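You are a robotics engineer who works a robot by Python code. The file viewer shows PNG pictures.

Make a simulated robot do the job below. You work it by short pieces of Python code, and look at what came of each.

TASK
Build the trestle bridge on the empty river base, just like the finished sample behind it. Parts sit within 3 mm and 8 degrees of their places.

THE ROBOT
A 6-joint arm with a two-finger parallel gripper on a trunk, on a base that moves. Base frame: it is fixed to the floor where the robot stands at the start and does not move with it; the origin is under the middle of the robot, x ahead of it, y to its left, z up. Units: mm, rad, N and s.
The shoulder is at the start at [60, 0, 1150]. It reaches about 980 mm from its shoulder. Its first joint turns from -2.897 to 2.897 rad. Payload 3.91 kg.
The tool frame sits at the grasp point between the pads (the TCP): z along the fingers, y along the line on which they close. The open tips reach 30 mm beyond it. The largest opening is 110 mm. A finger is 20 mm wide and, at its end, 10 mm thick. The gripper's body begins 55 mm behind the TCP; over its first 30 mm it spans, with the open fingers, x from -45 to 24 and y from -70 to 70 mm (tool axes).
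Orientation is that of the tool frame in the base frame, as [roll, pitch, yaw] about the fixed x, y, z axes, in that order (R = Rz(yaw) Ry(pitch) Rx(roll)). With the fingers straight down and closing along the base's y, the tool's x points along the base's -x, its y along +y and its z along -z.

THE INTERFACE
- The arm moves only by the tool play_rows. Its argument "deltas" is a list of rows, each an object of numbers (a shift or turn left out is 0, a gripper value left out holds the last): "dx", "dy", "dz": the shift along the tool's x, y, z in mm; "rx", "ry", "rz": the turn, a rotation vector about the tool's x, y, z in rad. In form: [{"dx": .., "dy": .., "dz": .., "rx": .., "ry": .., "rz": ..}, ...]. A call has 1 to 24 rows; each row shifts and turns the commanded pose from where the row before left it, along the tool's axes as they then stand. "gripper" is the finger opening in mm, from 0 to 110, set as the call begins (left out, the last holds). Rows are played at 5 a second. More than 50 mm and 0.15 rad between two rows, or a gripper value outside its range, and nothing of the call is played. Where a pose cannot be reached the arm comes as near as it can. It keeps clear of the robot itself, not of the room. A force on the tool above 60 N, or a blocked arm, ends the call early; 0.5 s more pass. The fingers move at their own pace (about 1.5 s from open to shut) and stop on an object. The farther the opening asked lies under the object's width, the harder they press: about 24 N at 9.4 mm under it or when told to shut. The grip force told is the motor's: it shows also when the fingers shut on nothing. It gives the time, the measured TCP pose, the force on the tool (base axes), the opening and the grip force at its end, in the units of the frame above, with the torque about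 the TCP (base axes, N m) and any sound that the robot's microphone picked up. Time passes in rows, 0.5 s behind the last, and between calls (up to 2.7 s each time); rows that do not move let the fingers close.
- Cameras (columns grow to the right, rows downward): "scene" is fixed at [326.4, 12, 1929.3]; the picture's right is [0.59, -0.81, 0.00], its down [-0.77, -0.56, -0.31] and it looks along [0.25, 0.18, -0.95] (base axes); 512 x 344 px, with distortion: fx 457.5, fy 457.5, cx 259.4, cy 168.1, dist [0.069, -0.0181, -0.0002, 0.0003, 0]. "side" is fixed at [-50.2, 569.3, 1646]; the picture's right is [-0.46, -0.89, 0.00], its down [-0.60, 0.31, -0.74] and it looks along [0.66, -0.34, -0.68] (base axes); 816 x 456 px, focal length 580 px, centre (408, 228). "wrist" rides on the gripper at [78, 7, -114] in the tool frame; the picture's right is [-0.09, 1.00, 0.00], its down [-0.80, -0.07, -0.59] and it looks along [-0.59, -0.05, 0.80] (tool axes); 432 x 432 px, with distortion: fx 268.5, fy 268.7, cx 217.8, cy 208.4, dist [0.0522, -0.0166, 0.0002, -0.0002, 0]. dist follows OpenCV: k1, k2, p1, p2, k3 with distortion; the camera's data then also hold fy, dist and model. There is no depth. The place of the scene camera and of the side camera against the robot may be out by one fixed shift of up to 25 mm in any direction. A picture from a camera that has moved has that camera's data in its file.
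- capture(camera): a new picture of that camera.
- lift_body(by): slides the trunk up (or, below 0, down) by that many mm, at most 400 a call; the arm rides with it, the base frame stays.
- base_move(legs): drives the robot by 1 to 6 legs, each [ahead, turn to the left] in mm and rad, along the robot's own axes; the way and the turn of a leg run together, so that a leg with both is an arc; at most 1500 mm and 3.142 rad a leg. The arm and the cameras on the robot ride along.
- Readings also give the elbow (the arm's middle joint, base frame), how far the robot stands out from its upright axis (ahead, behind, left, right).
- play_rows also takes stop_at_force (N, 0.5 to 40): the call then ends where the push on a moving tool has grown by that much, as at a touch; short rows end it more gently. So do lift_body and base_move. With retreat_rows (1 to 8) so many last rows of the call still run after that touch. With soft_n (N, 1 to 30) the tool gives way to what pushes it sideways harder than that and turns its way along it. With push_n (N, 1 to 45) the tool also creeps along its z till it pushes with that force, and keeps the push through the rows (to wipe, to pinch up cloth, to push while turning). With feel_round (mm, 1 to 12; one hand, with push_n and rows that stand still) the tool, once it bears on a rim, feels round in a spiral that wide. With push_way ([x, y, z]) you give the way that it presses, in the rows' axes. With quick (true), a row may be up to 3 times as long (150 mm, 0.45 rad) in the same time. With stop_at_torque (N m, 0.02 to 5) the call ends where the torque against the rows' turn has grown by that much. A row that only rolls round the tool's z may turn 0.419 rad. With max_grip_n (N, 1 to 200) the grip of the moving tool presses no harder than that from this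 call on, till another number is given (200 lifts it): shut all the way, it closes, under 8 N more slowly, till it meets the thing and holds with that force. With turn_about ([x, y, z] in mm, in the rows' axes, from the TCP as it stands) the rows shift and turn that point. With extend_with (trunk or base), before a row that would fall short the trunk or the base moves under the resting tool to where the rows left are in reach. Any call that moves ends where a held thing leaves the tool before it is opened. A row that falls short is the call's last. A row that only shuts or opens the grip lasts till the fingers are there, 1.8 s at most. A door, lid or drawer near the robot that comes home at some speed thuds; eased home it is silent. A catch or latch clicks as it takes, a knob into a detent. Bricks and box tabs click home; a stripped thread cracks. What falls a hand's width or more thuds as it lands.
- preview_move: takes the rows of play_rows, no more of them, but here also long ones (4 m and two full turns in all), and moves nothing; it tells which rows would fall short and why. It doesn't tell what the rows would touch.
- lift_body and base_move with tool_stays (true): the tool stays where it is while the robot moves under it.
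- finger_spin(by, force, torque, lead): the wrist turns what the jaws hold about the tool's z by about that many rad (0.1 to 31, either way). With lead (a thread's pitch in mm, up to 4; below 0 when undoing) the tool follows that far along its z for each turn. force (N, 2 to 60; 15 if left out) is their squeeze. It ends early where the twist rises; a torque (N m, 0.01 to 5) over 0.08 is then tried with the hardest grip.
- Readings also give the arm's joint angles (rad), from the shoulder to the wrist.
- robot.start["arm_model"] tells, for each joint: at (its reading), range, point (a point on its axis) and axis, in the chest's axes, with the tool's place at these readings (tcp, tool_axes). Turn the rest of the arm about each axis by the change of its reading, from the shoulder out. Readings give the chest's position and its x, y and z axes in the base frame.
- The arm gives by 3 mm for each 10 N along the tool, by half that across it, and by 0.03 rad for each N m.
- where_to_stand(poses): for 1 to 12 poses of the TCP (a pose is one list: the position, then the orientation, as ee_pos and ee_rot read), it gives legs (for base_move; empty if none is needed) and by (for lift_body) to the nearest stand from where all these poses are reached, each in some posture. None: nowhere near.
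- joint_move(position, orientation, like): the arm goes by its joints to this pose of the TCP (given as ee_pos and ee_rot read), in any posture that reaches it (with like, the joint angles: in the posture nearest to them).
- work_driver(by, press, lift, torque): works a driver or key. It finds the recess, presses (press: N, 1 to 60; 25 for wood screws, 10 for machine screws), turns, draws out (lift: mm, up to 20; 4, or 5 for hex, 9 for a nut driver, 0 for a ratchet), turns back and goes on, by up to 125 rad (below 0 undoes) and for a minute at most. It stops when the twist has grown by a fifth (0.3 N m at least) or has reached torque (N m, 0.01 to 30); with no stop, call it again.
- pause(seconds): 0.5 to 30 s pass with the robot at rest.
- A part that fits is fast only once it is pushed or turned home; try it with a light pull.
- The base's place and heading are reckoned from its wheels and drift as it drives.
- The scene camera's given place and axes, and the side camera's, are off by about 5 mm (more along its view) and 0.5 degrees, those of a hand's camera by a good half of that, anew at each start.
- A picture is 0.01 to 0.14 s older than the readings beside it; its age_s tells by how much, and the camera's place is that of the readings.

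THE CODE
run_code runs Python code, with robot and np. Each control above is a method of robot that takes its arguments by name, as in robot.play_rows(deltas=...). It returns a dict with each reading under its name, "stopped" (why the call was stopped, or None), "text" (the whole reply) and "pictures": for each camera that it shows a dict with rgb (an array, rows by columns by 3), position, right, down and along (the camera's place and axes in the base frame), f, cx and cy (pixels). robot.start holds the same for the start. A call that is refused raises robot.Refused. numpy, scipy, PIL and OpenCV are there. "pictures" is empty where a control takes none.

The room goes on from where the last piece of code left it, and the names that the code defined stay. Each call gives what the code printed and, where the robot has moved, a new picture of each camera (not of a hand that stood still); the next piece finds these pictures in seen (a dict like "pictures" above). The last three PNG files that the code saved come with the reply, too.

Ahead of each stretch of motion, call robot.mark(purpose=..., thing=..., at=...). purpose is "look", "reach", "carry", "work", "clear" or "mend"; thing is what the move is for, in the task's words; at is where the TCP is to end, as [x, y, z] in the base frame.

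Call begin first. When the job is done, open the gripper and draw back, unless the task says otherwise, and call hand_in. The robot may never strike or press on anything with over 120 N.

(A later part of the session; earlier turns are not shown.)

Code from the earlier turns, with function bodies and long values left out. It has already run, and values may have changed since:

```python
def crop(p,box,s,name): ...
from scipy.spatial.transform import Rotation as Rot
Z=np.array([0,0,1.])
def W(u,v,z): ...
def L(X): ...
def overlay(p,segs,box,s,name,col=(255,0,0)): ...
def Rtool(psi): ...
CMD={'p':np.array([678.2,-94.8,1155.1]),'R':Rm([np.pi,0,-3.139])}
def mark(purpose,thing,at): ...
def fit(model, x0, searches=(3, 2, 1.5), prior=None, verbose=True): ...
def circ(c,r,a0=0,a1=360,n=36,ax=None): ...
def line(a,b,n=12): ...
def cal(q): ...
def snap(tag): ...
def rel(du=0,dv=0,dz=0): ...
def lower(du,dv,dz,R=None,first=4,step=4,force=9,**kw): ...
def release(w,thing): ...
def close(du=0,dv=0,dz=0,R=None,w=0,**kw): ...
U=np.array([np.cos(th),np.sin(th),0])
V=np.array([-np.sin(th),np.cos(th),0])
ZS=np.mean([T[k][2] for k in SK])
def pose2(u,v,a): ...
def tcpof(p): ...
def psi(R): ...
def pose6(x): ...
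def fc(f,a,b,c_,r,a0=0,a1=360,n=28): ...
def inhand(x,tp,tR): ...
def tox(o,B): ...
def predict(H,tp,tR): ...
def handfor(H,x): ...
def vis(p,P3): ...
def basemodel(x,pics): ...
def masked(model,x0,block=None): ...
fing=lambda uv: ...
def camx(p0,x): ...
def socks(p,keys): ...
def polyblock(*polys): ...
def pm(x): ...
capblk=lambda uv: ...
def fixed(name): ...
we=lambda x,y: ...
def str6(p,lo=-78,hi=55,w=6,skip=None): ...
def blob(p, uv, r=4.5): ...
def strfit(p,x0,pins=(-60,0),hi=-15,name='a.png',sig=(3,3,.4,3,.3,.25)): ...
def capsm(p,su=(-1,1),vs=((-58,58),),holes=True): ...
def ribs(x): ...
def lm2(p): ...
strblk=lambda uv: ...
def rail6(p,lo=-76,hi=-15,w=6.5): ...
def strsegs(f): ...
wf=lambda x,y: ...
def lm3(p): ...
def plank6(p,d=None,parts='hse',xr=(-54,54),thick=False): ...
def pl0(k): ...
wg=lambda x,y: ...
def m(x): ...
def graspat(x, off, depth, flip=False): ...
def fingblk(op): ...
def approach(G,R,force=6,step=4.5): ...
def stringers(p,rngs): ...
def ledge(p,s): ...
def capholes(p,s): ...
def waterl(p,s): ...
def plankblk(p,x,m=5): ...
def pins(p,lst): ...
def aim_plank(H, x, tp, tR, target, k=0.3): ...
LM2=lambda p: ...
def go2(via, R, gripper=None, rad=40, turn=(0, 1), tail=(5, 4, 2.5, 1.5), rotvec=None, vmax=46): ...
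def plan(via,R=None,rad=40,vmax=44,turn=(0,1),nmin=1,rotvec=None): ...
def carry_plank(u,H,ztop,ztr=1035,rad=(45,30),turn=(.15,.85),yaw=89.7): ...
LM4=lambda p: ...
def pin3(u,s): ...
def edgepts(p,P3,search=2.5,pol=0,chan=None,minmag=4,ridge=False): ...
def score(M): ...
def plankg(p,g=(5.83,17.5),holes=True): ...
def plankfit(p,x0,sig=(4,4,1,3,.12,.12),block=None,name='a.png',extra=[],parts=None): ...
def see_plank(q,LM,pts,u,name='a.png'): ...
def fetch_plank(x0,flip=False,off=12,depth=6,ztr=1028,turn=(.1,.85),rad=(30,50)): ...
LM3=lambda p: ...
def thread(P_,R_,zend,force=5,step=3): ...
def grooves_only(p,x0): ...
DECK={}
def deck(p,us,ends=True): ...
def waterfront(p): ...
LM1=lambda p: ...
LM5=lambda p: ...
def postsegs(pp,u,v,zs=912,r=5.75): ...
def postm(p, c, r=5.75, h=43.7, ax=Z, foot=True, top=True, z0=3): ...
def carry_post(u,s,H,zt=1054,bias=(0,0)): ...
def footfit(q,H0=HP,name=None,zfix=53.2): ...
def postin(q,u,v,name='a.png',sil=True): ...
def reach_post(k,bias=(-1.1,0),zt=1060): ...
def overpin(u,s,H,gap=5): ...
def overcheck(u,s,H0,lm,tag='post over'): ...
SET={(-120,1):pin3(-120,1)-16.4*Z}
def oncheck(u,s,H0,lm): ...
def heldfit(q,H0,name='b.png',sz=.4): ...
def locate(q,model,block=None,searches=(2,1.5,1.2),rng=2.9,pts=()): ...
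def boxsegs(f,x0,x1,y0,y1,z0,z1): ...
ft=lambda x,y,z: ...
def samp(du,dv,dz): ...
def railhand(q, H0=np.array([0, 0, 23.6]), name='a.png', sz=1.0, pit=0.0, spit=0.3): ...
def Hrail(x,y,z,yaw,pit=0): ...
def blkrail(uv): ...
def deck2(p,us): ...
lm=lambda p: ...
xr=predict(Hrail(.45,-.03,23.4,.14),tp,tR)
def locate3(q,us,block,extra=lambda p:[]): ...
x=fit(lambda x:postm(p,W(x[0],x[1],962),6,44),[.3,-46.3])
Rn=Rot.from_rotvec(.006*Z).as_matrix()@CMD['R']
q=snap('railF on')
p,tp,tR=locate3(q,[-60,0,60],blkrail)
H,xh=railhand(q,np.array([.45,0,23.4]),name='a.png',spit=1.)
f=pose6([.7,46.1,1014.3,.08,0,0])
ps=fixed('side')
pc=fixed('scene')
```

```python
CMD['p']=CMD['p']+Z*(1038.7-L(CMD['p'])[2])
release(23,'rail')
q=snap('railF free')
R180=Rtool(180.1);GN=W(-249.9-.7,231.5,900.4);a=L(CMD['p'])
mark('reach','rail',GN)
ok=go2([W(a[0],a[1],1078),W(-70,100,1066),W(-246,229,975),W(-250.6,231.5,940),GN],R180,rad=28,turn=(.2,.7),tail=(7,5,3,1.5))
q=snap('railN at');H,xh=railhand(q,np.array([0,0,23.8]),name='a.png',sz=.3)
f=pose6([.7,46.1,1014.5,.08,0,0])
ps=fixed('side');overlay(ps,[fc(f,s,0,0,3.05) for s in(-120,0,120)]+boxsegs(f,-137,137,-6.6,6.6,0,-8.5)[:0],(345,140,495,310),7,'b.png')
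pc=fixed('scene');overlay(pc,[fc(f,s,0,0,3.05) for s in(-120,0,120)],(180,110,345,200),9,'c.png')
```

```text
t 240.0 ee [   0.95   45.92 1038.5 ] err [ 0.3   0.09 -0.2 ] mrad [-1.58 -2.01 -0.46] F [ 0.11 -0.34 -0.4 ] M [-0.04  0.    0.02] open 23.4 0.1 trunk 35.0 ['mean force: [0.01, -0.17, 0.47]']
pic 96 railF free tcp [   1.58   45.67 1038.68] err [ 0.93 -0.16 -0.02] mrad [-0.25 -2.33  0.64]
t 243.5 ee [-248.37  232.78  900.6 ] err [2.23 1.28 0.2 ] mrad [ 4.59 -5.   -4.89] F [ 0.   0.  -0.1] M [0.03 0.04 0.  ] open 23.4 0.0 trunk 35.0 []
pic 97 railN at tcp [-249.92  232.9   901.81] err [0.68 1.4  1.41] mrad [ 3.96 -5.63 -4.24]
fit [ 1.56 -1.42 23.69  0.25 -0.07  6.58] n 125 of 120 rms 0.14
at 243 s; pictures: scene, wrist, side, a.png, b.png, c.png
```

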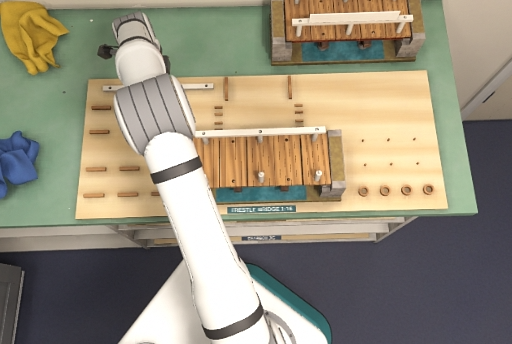

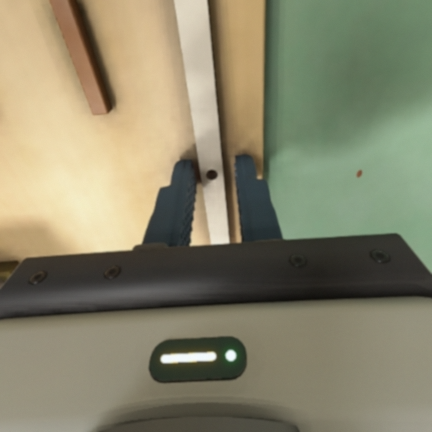

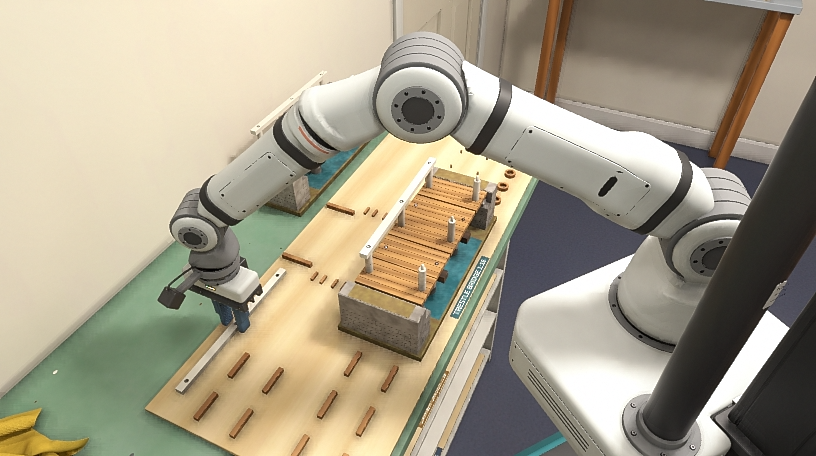

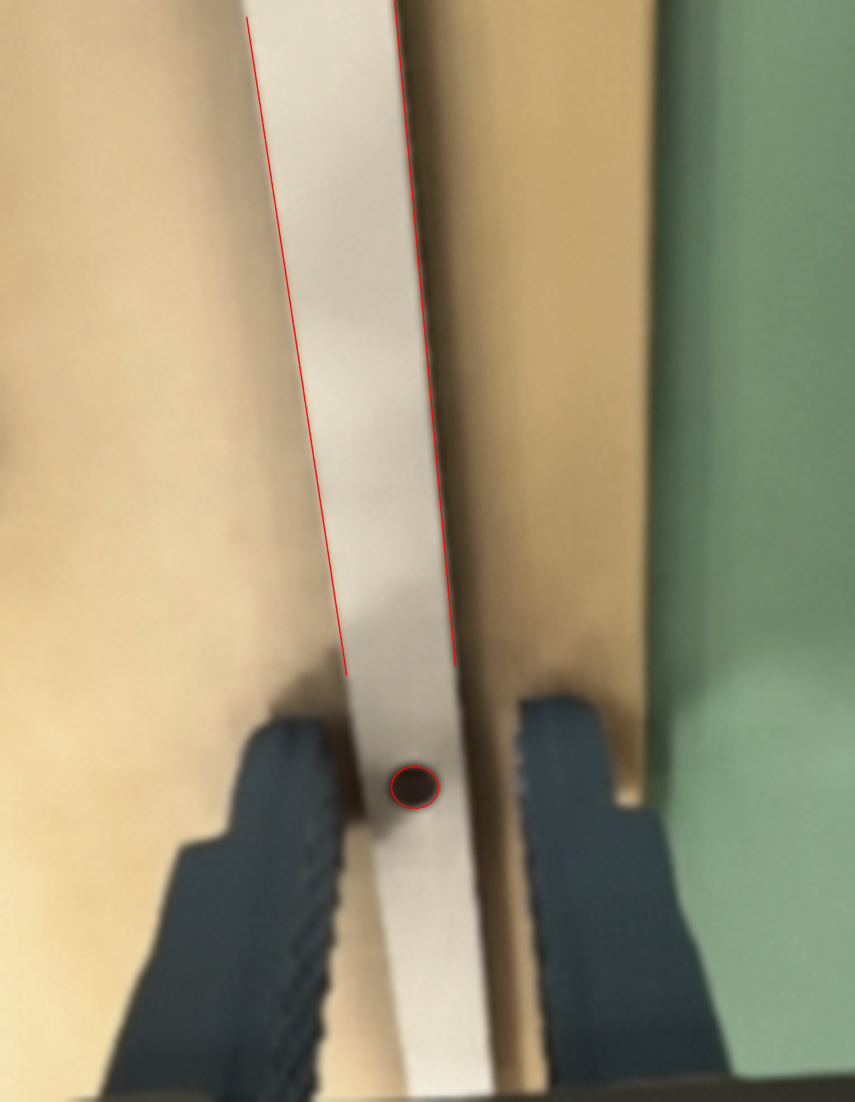

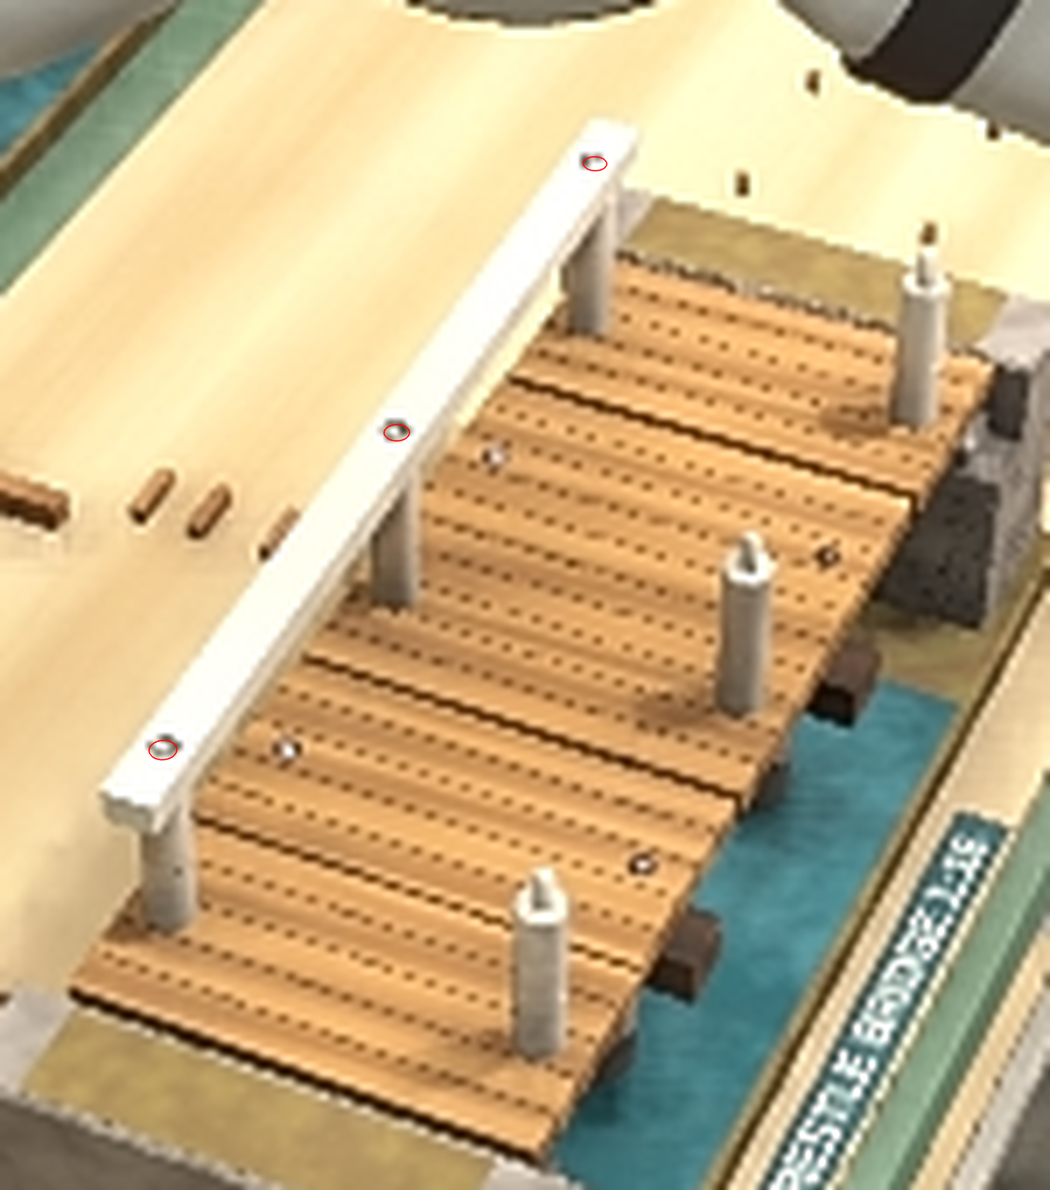

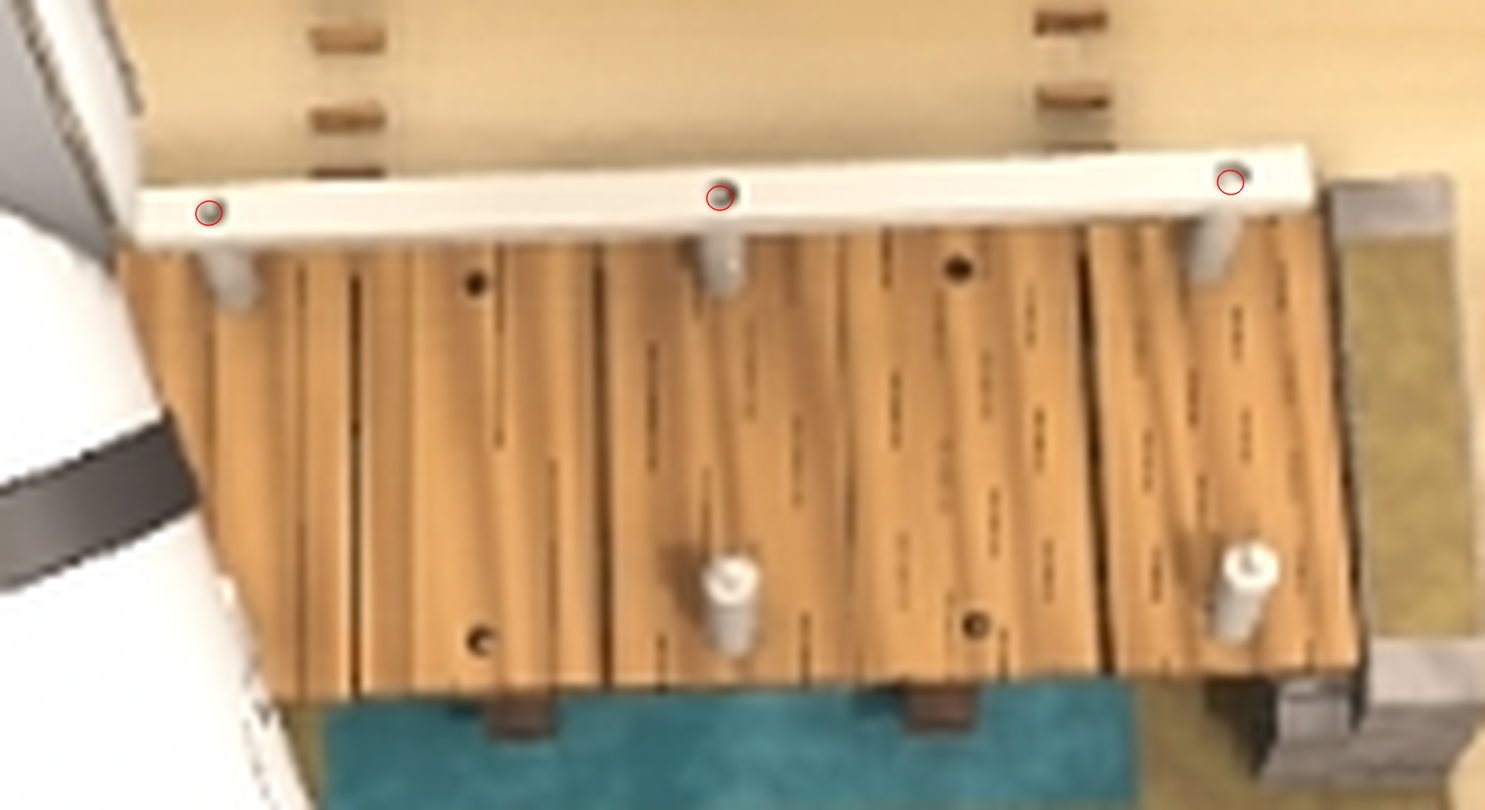

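```python
close(-.6,-1.3,-1.0,w=0)
q=snap('railN held');H,xh=railhand(q,np.array([0.3,0,23.9]),name='a.png',sz=.3)
```

```text
t 244.0 ee [-249.8   231.11  900.9 ] err [1.4  0.91 1.5 ] mrad [ 4.59 -5.   -4.89] F [0.34 0.11 1.  ] M [-0.03 -0.07  0.04] open 12.7 23.8 trunk 35.0 []
pic 98 railN held tcp [-251.11  230.44  901.13] err [0.09 0.24 1.73] mrad [ 3.47 -5.79 -4.84]
fit [ 0.88  0.08 23.72  0.26 -0.14  6.61] n 125 of 120 rms 0.19
at 244 s; pictures: scene, wrist, side, a.png
```

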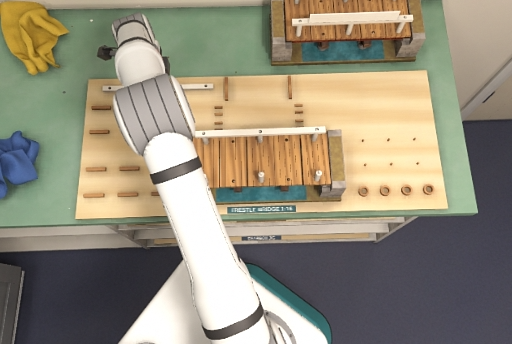

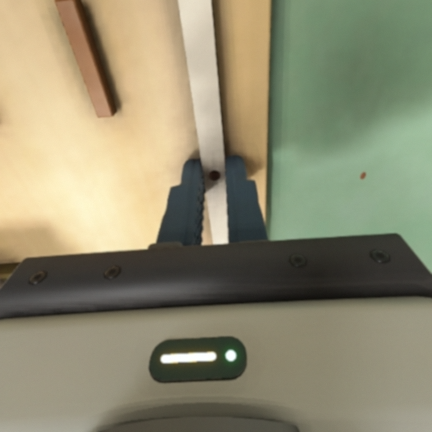

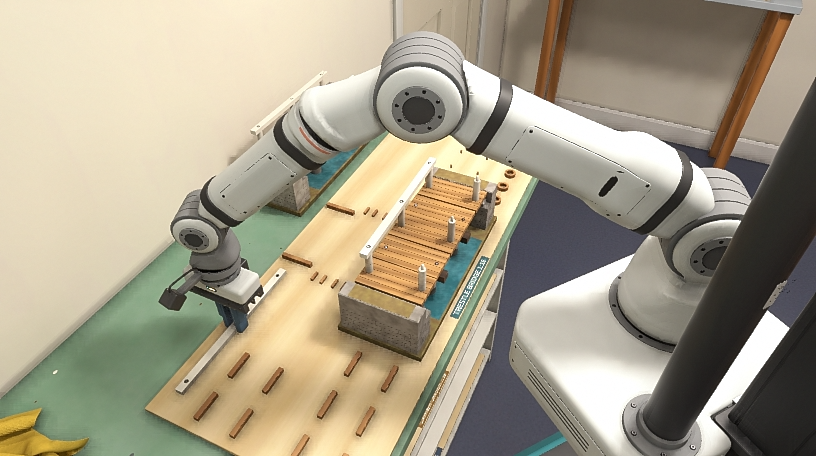

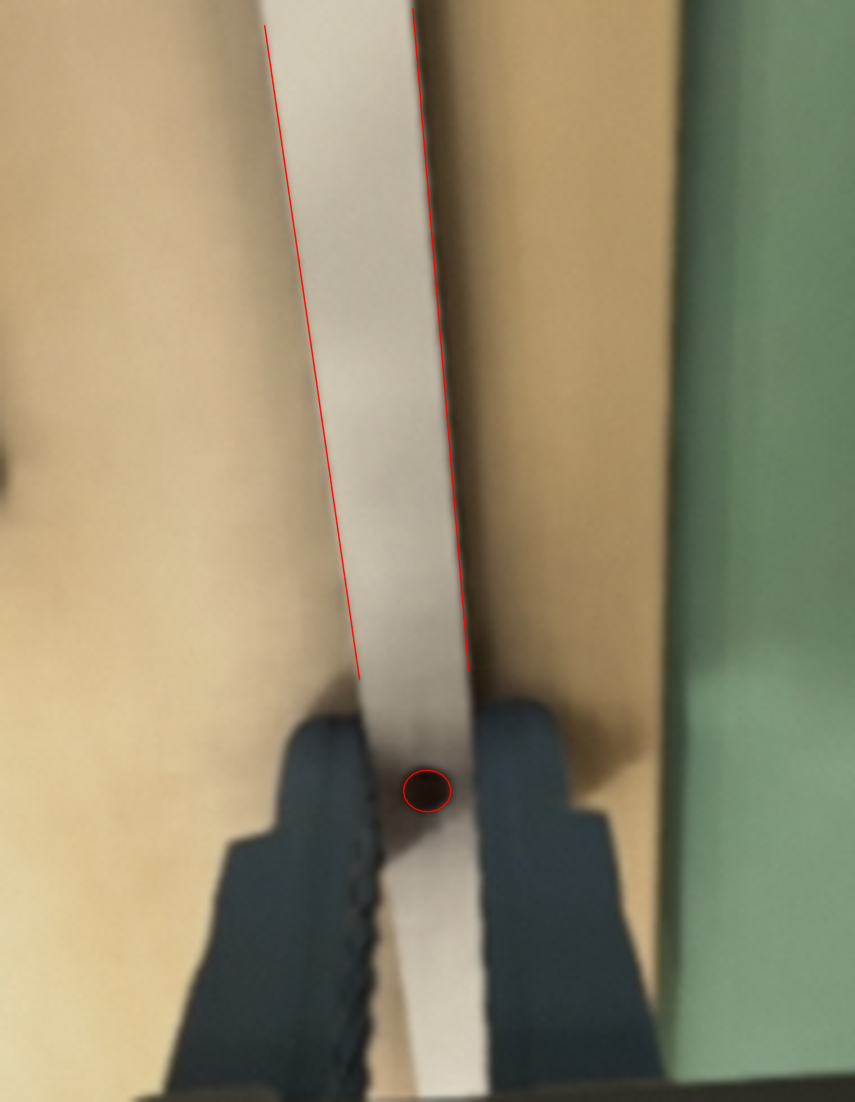

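```python
HN=Hrail(.6,.03,24.2,.14,.15)
T,RT=handfor(HN,[.55,-46.05,1029,0.0,0,0]);T=T-.7*U-.2*V-.8*Z;b=L(T);print(b,psi(RT))
mark('carry','rail',T-15*Z)
ok=go2([rel(0,0,55),W(-135,112,1074),W(b[0]-4,b[1]+6,1070),T],RT,rad=30,turn=(.15,.7),tail=(4,2.5,1.5),vmax=36)
q=snap('railN over')
H,xh=railhand(q,np.array([.6,0,24.2]),name='b.png',sz=.2,pit=.2,spit=.1)
p=cal(q);overlay(p,[m[1] for m in deck2(p,[-60,0,60])],(0,0,432,245),3.5,'a.png')
```

```text
[   0.39  -46.28 1052.4 ] 179.85999952022811
t 248.0 ee [   0.75  -47.27 1052.  ] err [ 0.36 -0.99 -0.4 ] mrad [ 3.58 -2.39 -0.7 ] F [-0.16 -1.02  0.3 ] M [0.03 0.02 0.01] open 12.6 24.3 trunk 35.0 []
pic 99 railN over tcp [   0.17  -46.57 1052.56] err [-0.22 -0.28  0.16] mrad [ 2.66 -2.29  0.42]
fit [ 0.53 -0.22 24.2   0.08  0.19  6.64] n 116 of 120 rms 0.2
at 248 s; pictures: scene, wrist, side, b.png, a.png
```

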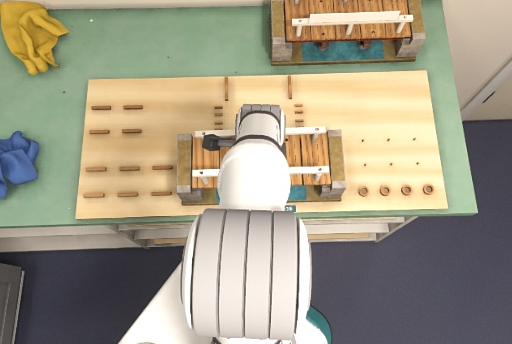

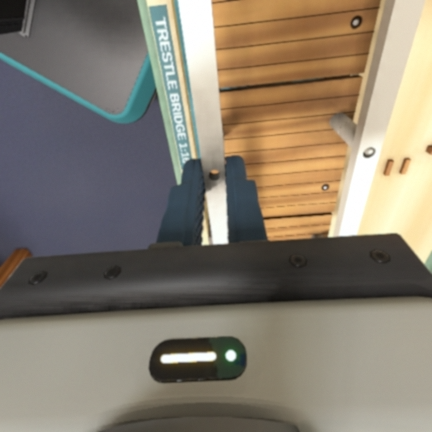

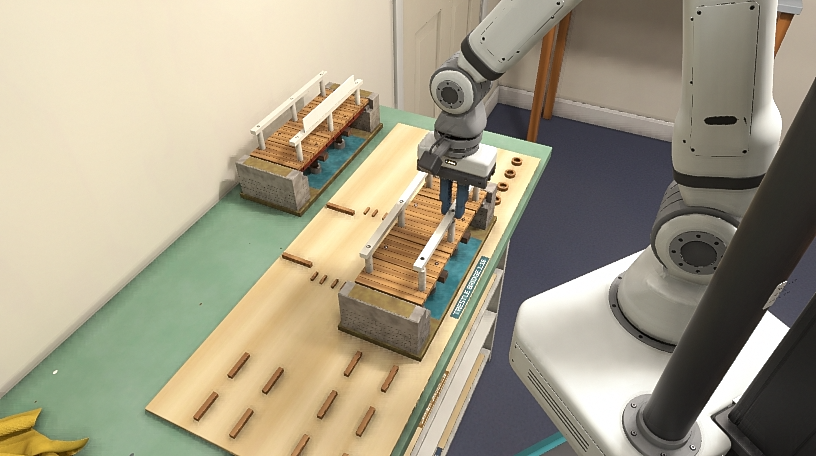

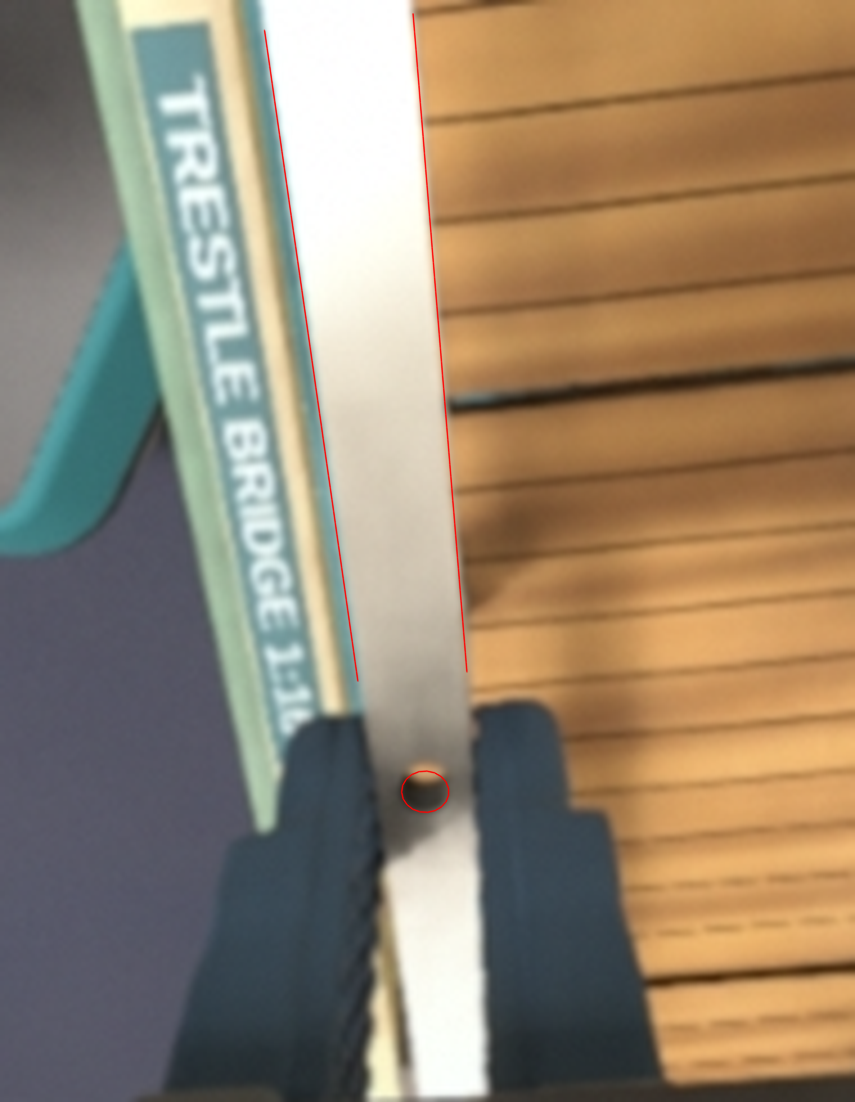

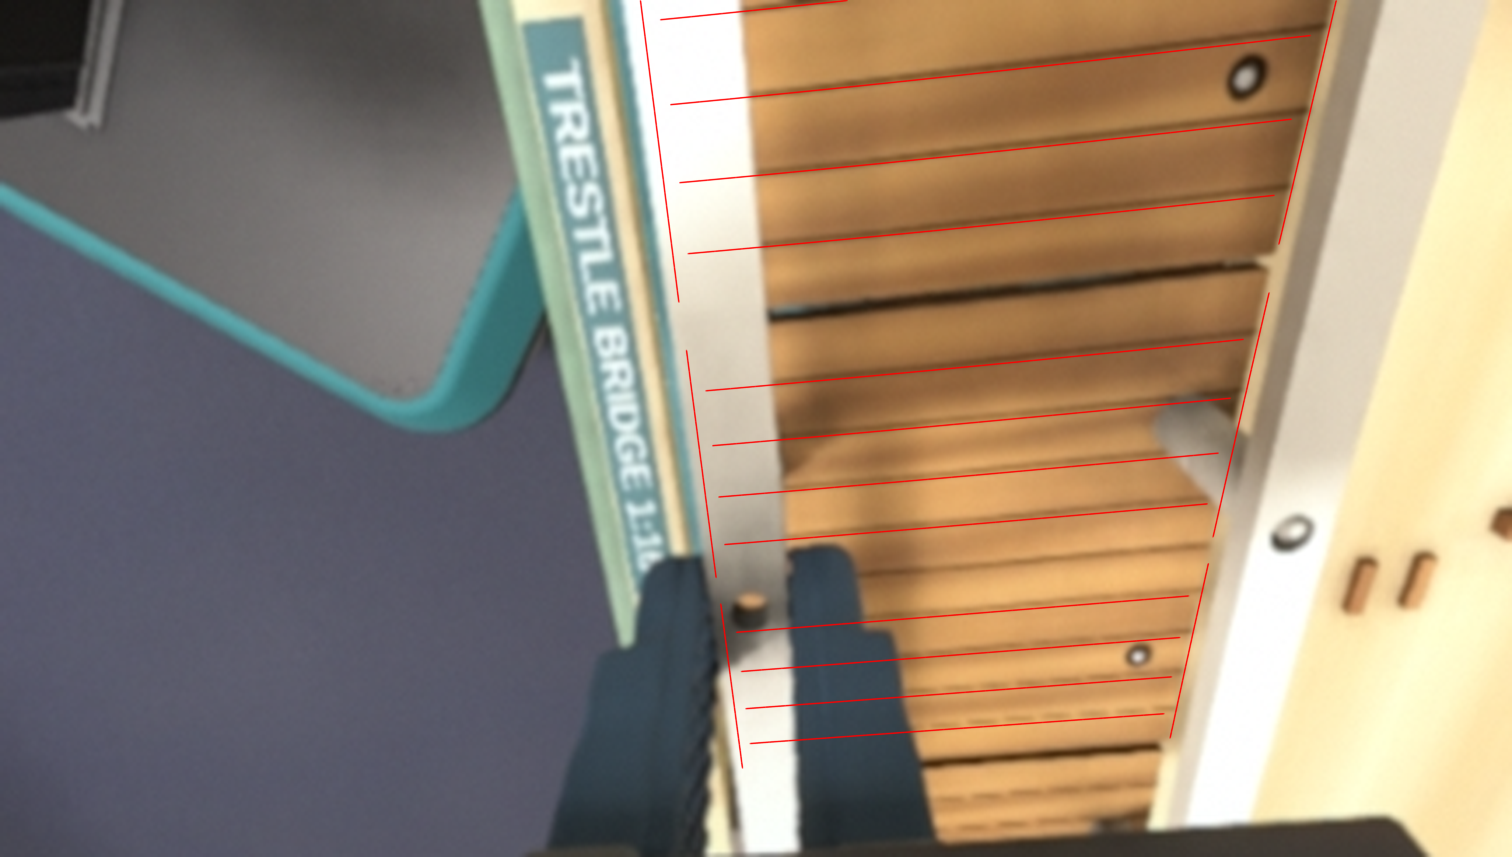

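```python
def blkN(uv):
    c=195+uv[:,1]*.115;w=19.5-uv[:,1]*.035
    return (abs(uv[:,0]-c)<w+.3)|fingblk(13)(uv)|((uv[:,0]>326)&(uv[:,1]>108)&(uv[:,1]<150))
def locN(q):
    p0=cal(q);edgepts(p0,circ(W(0,0,ZS),5))
    def model(x):
        p=camx(p0,x[:6]);M=[]
        for u in(-60,0,60):
            f=pose6(DECK[u]);M+=[(p,line(f(-35,y,0),f(52,y,0),22),dict(ridge=True)) for y in(5.9,17.62,-5.9,-17.62)]
            M+=[(p,line(f(57.95,-26,0),f(57.95,26,0),20),dict(chan=[0,0,1],minmag=10))]
        return M+[(p,line(W(-75,-72.47,882.13),W(25,-72.47,882.13),30),dict(chan=[1,0,-1],minmag=12))]
    mm=masked(model,np.zeros(6),blkN)
    G=[np.array([a,b,0,0,0,0.]) for a in np.arange(-2.9,3,.6) for b in np.arange(-2.9,3,.6)];x0=max(G,key=lambda x:score(mm(x)))
    x=fit(mm,x0,searches=(2.5,1.5,1.2),prior=lambda x:np.r_[x[:3]/.8,x[3:5]/.5,x[5]/1.2]*.25)
    p=camx(p0,x);p['segs']=[(k[1],(0,255,0)) for k in mm(x)];return (p,)+tcpof(p)
p,tp,tR=locN(q);print(L(tp),L(CMD['p']),psi(tR))
xr=predict(Hrail(.7,-.12,24.2,.12,.2),tp,tR);print('rail',xr);pins(p,[(-60,1),(60,1)])
fF=lambda x:pose6([x[0],x[1],x[2],x[3],0,0])
mF=lambda x:[(p,line(fF(x)(-60,6.6,0),fF(x)(45,6.6,0),40),dict(chan=[1,0,-1],minmag=4)),(p,line(fF(x)(-60,-6.6,0),fF(x)(45,-6.6,0),40),dict(minmag=3)),(p,fc(fF(x),0,0,0,3.05,n=20),dict(pol=-1))]
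xf=fit(mF,[.8,46.2,1014.6,.1],searches=(2,1.5))
overlay(p,p['segs']+[m[1] for m in mF(xf)],(130,0,432,245),4.5,'a.png')
f=pose6(xr)
ps=fixed('side');overlay(ps,boxsegs(f,-137,137,-6.6,6.6,0,-8.3)+[fc(f,-120,0,0,3.05)]+[(circ(c+44*Z,6),(0,0,255)) for c in SET.values()]+[(circ(c,6),(0,0,255)) for c in SET.values()],(390,190,480,305),10,'b.png')
pc=fixed('scene')
overlay(pc,[fc(f,s,0,0,3.05) for s in(-120,120)]+[fc(fF(xf),s,0,0,3.05) for s in(-120,120)]+[(circ(c,6),(0,0,255)) for c in SET.values()],(180,110,345,200),9,'c.png')
```

```text
fit [ 0.25 -1.13  0.22  6.57 -0.38 -5.03] n 250 of 250 rms 0.29
[   0.42  -47.36 1052.76] [   0.39  -46.28 1052.4 ] 179.59382881706568
rail [  -0.15  -47.25 1028.56   -0.28    0.53   -0.1 ]
pins {(-60, 1): array([ 0.4, 45.6]), (60, 1): array([ 0.09, 45.32])}
fit [   2.32   46.46 1013.74    0.34] n 100 of 100 rms 0.33
at 248 s; pictures: a.png, b.png, c.png
```

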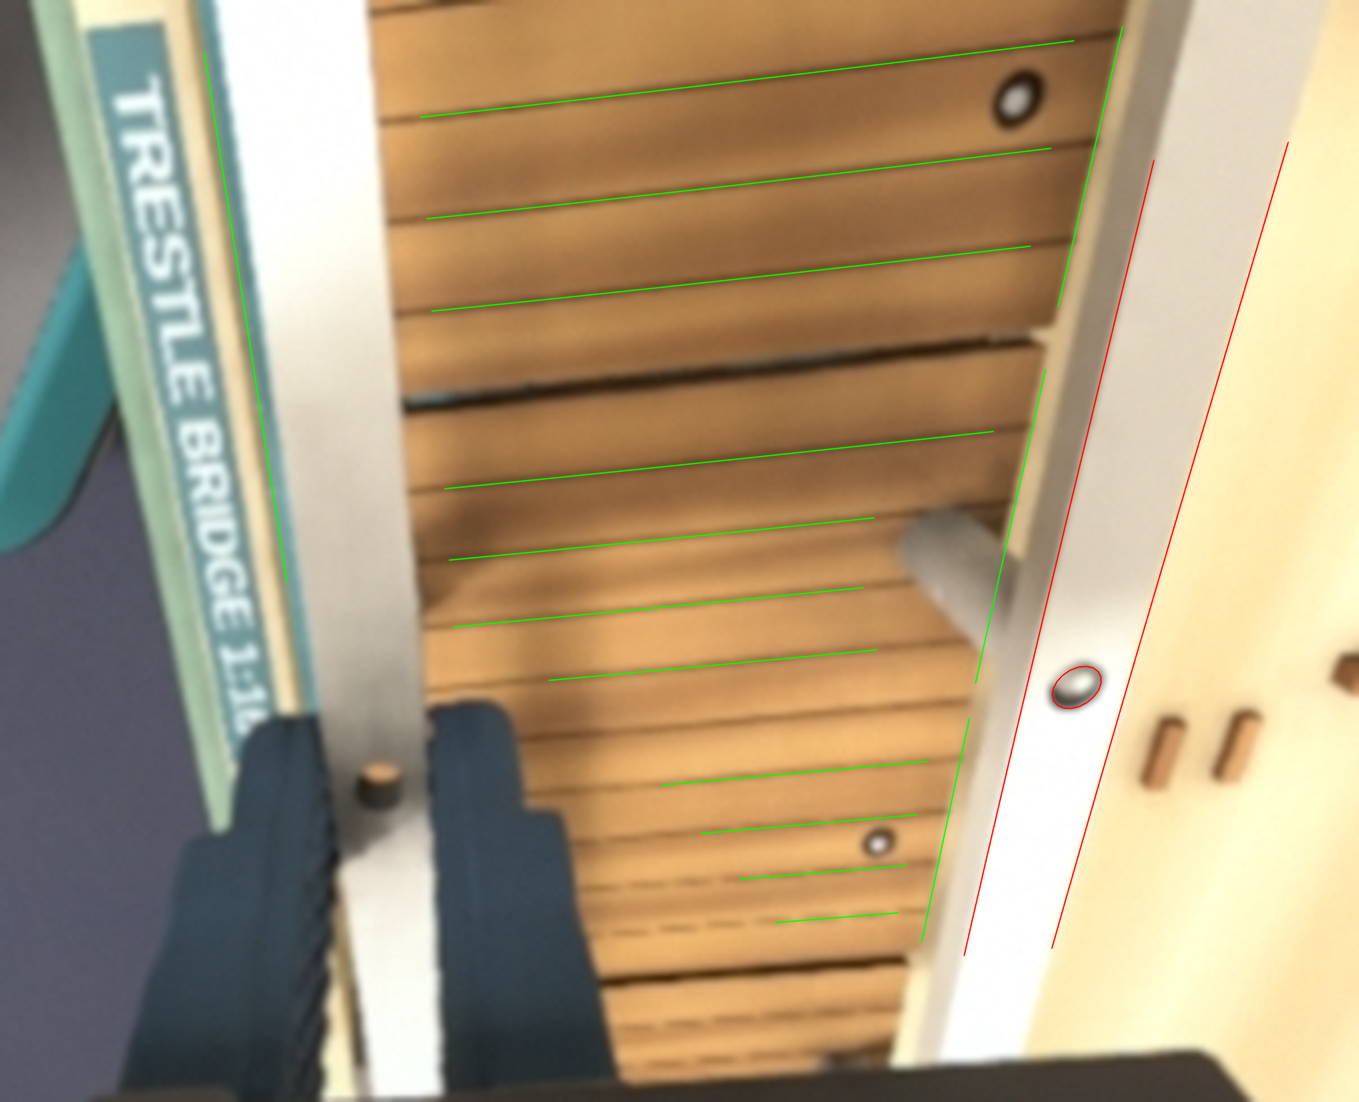

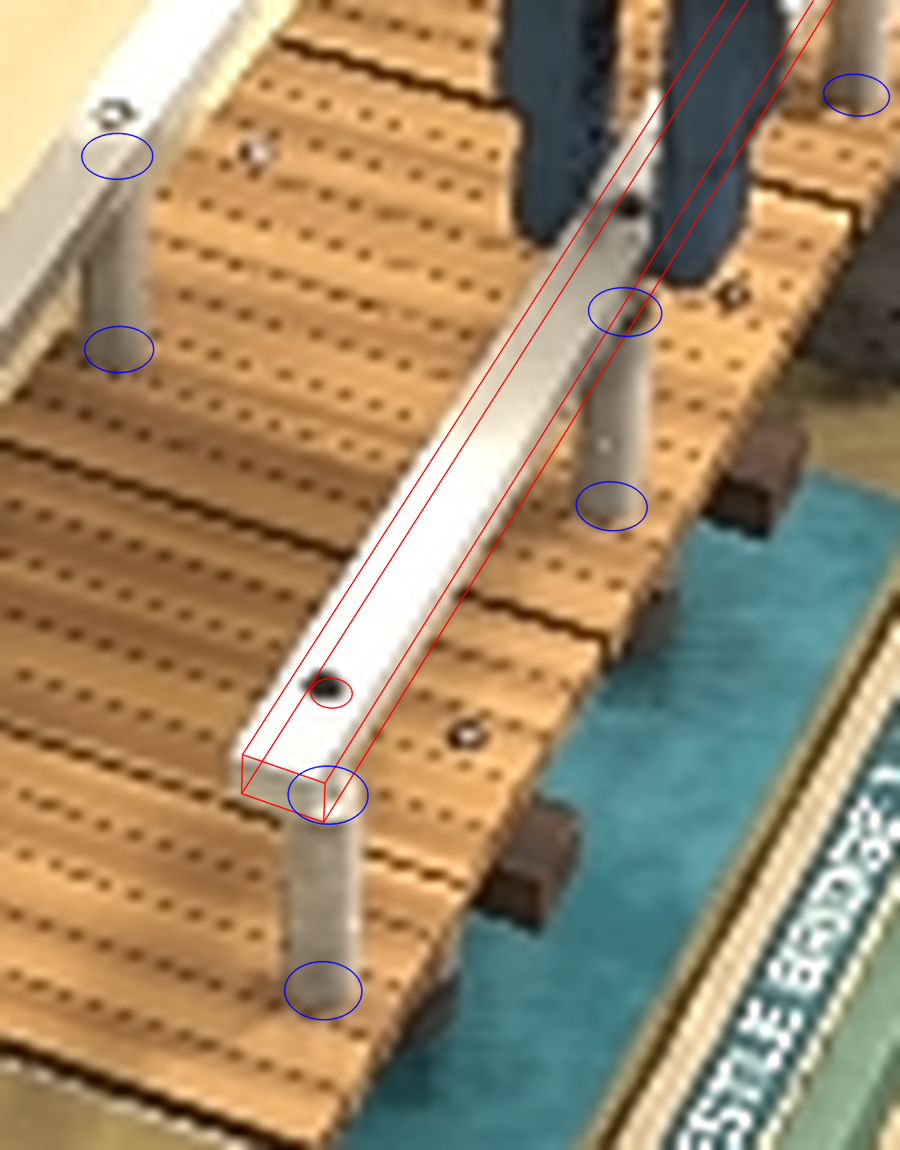

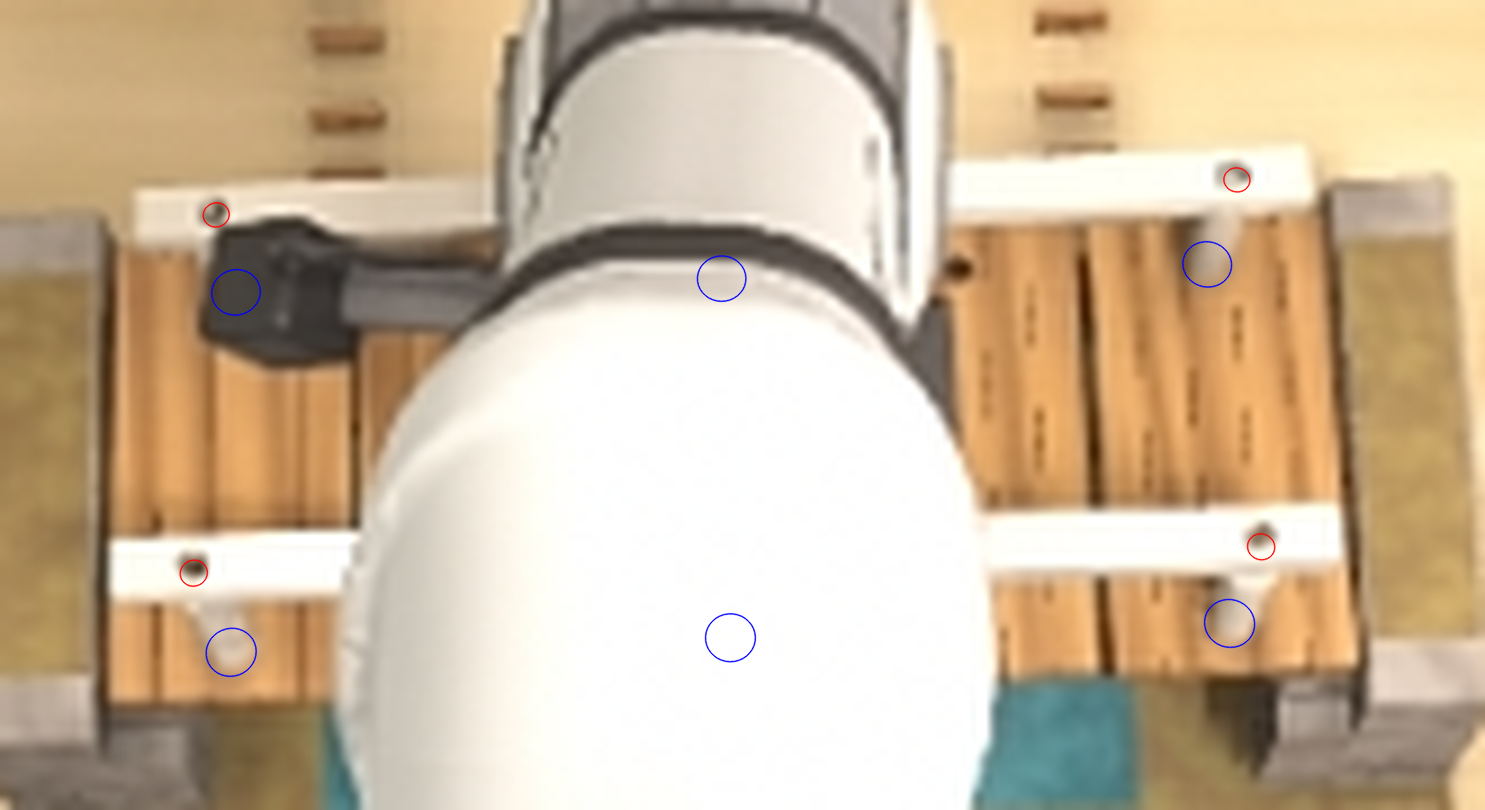

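```python
Rn=Rot.from_rotvec(.0028*Z).as_matrix()@CMD['R']
ok=lower(.4,.3,14.8,R=Rn,first=2,step=2.2,force=6)
q=snap('railN on')
p,tp,tR=locN(q);print(L(tp),L(CMD['p']),psi(tR))
print('rail',predict(Hrail(.7,-.12,24.2,.12,.2),tp,tR))
crop(p,(150,110,280,245),7,'a.png')
f=pose6([.55,-46,1014.4,0,0,0])
ps=fixed('side');overlay(ps,boxsegs(f,-137,137,-6.6,6.6,0,-8.3)+[fc(f,s,0,0,3.05) for s in(-120,120)],(390,160,500,305),8,'b.png')
pc=fixed('scene');overlay(pc,[fc(f,s,0,0,3.05) for s in(-120,120)],(180,110,345,200),9,'c.png')
```

```text
t 249.8 ee [   2.48  -44.57 1038.1 ] err [1.7  1.41 0.5 ] mrad [ 3.58 -2.39 -3.5 ] F [-0.1  0.2 -0.9] M [-0.03  0.02  0.  ] open 12.6 23.9 trunk 35.0 []
pic 100 railN on tcp [   1.37  -45.57 1039.17] err [0.59 0.41 1.57] mrad [ 2.29 -3.66 -4.43]
fit [-0.16  0.25 -0.34  2.72 -0.47 -3.67] n 244 of 245 rms 0.2
[   1.24  -45.3  1038.85] [   0.79  -45.98 1037.6 ] 179.55508532221447
rail [   0.7   -45.3  1014.64   -0.32    0.29   -0.19]
at 250 s; pictures: scene, wrist, side, a.png, b.png, c.png
```

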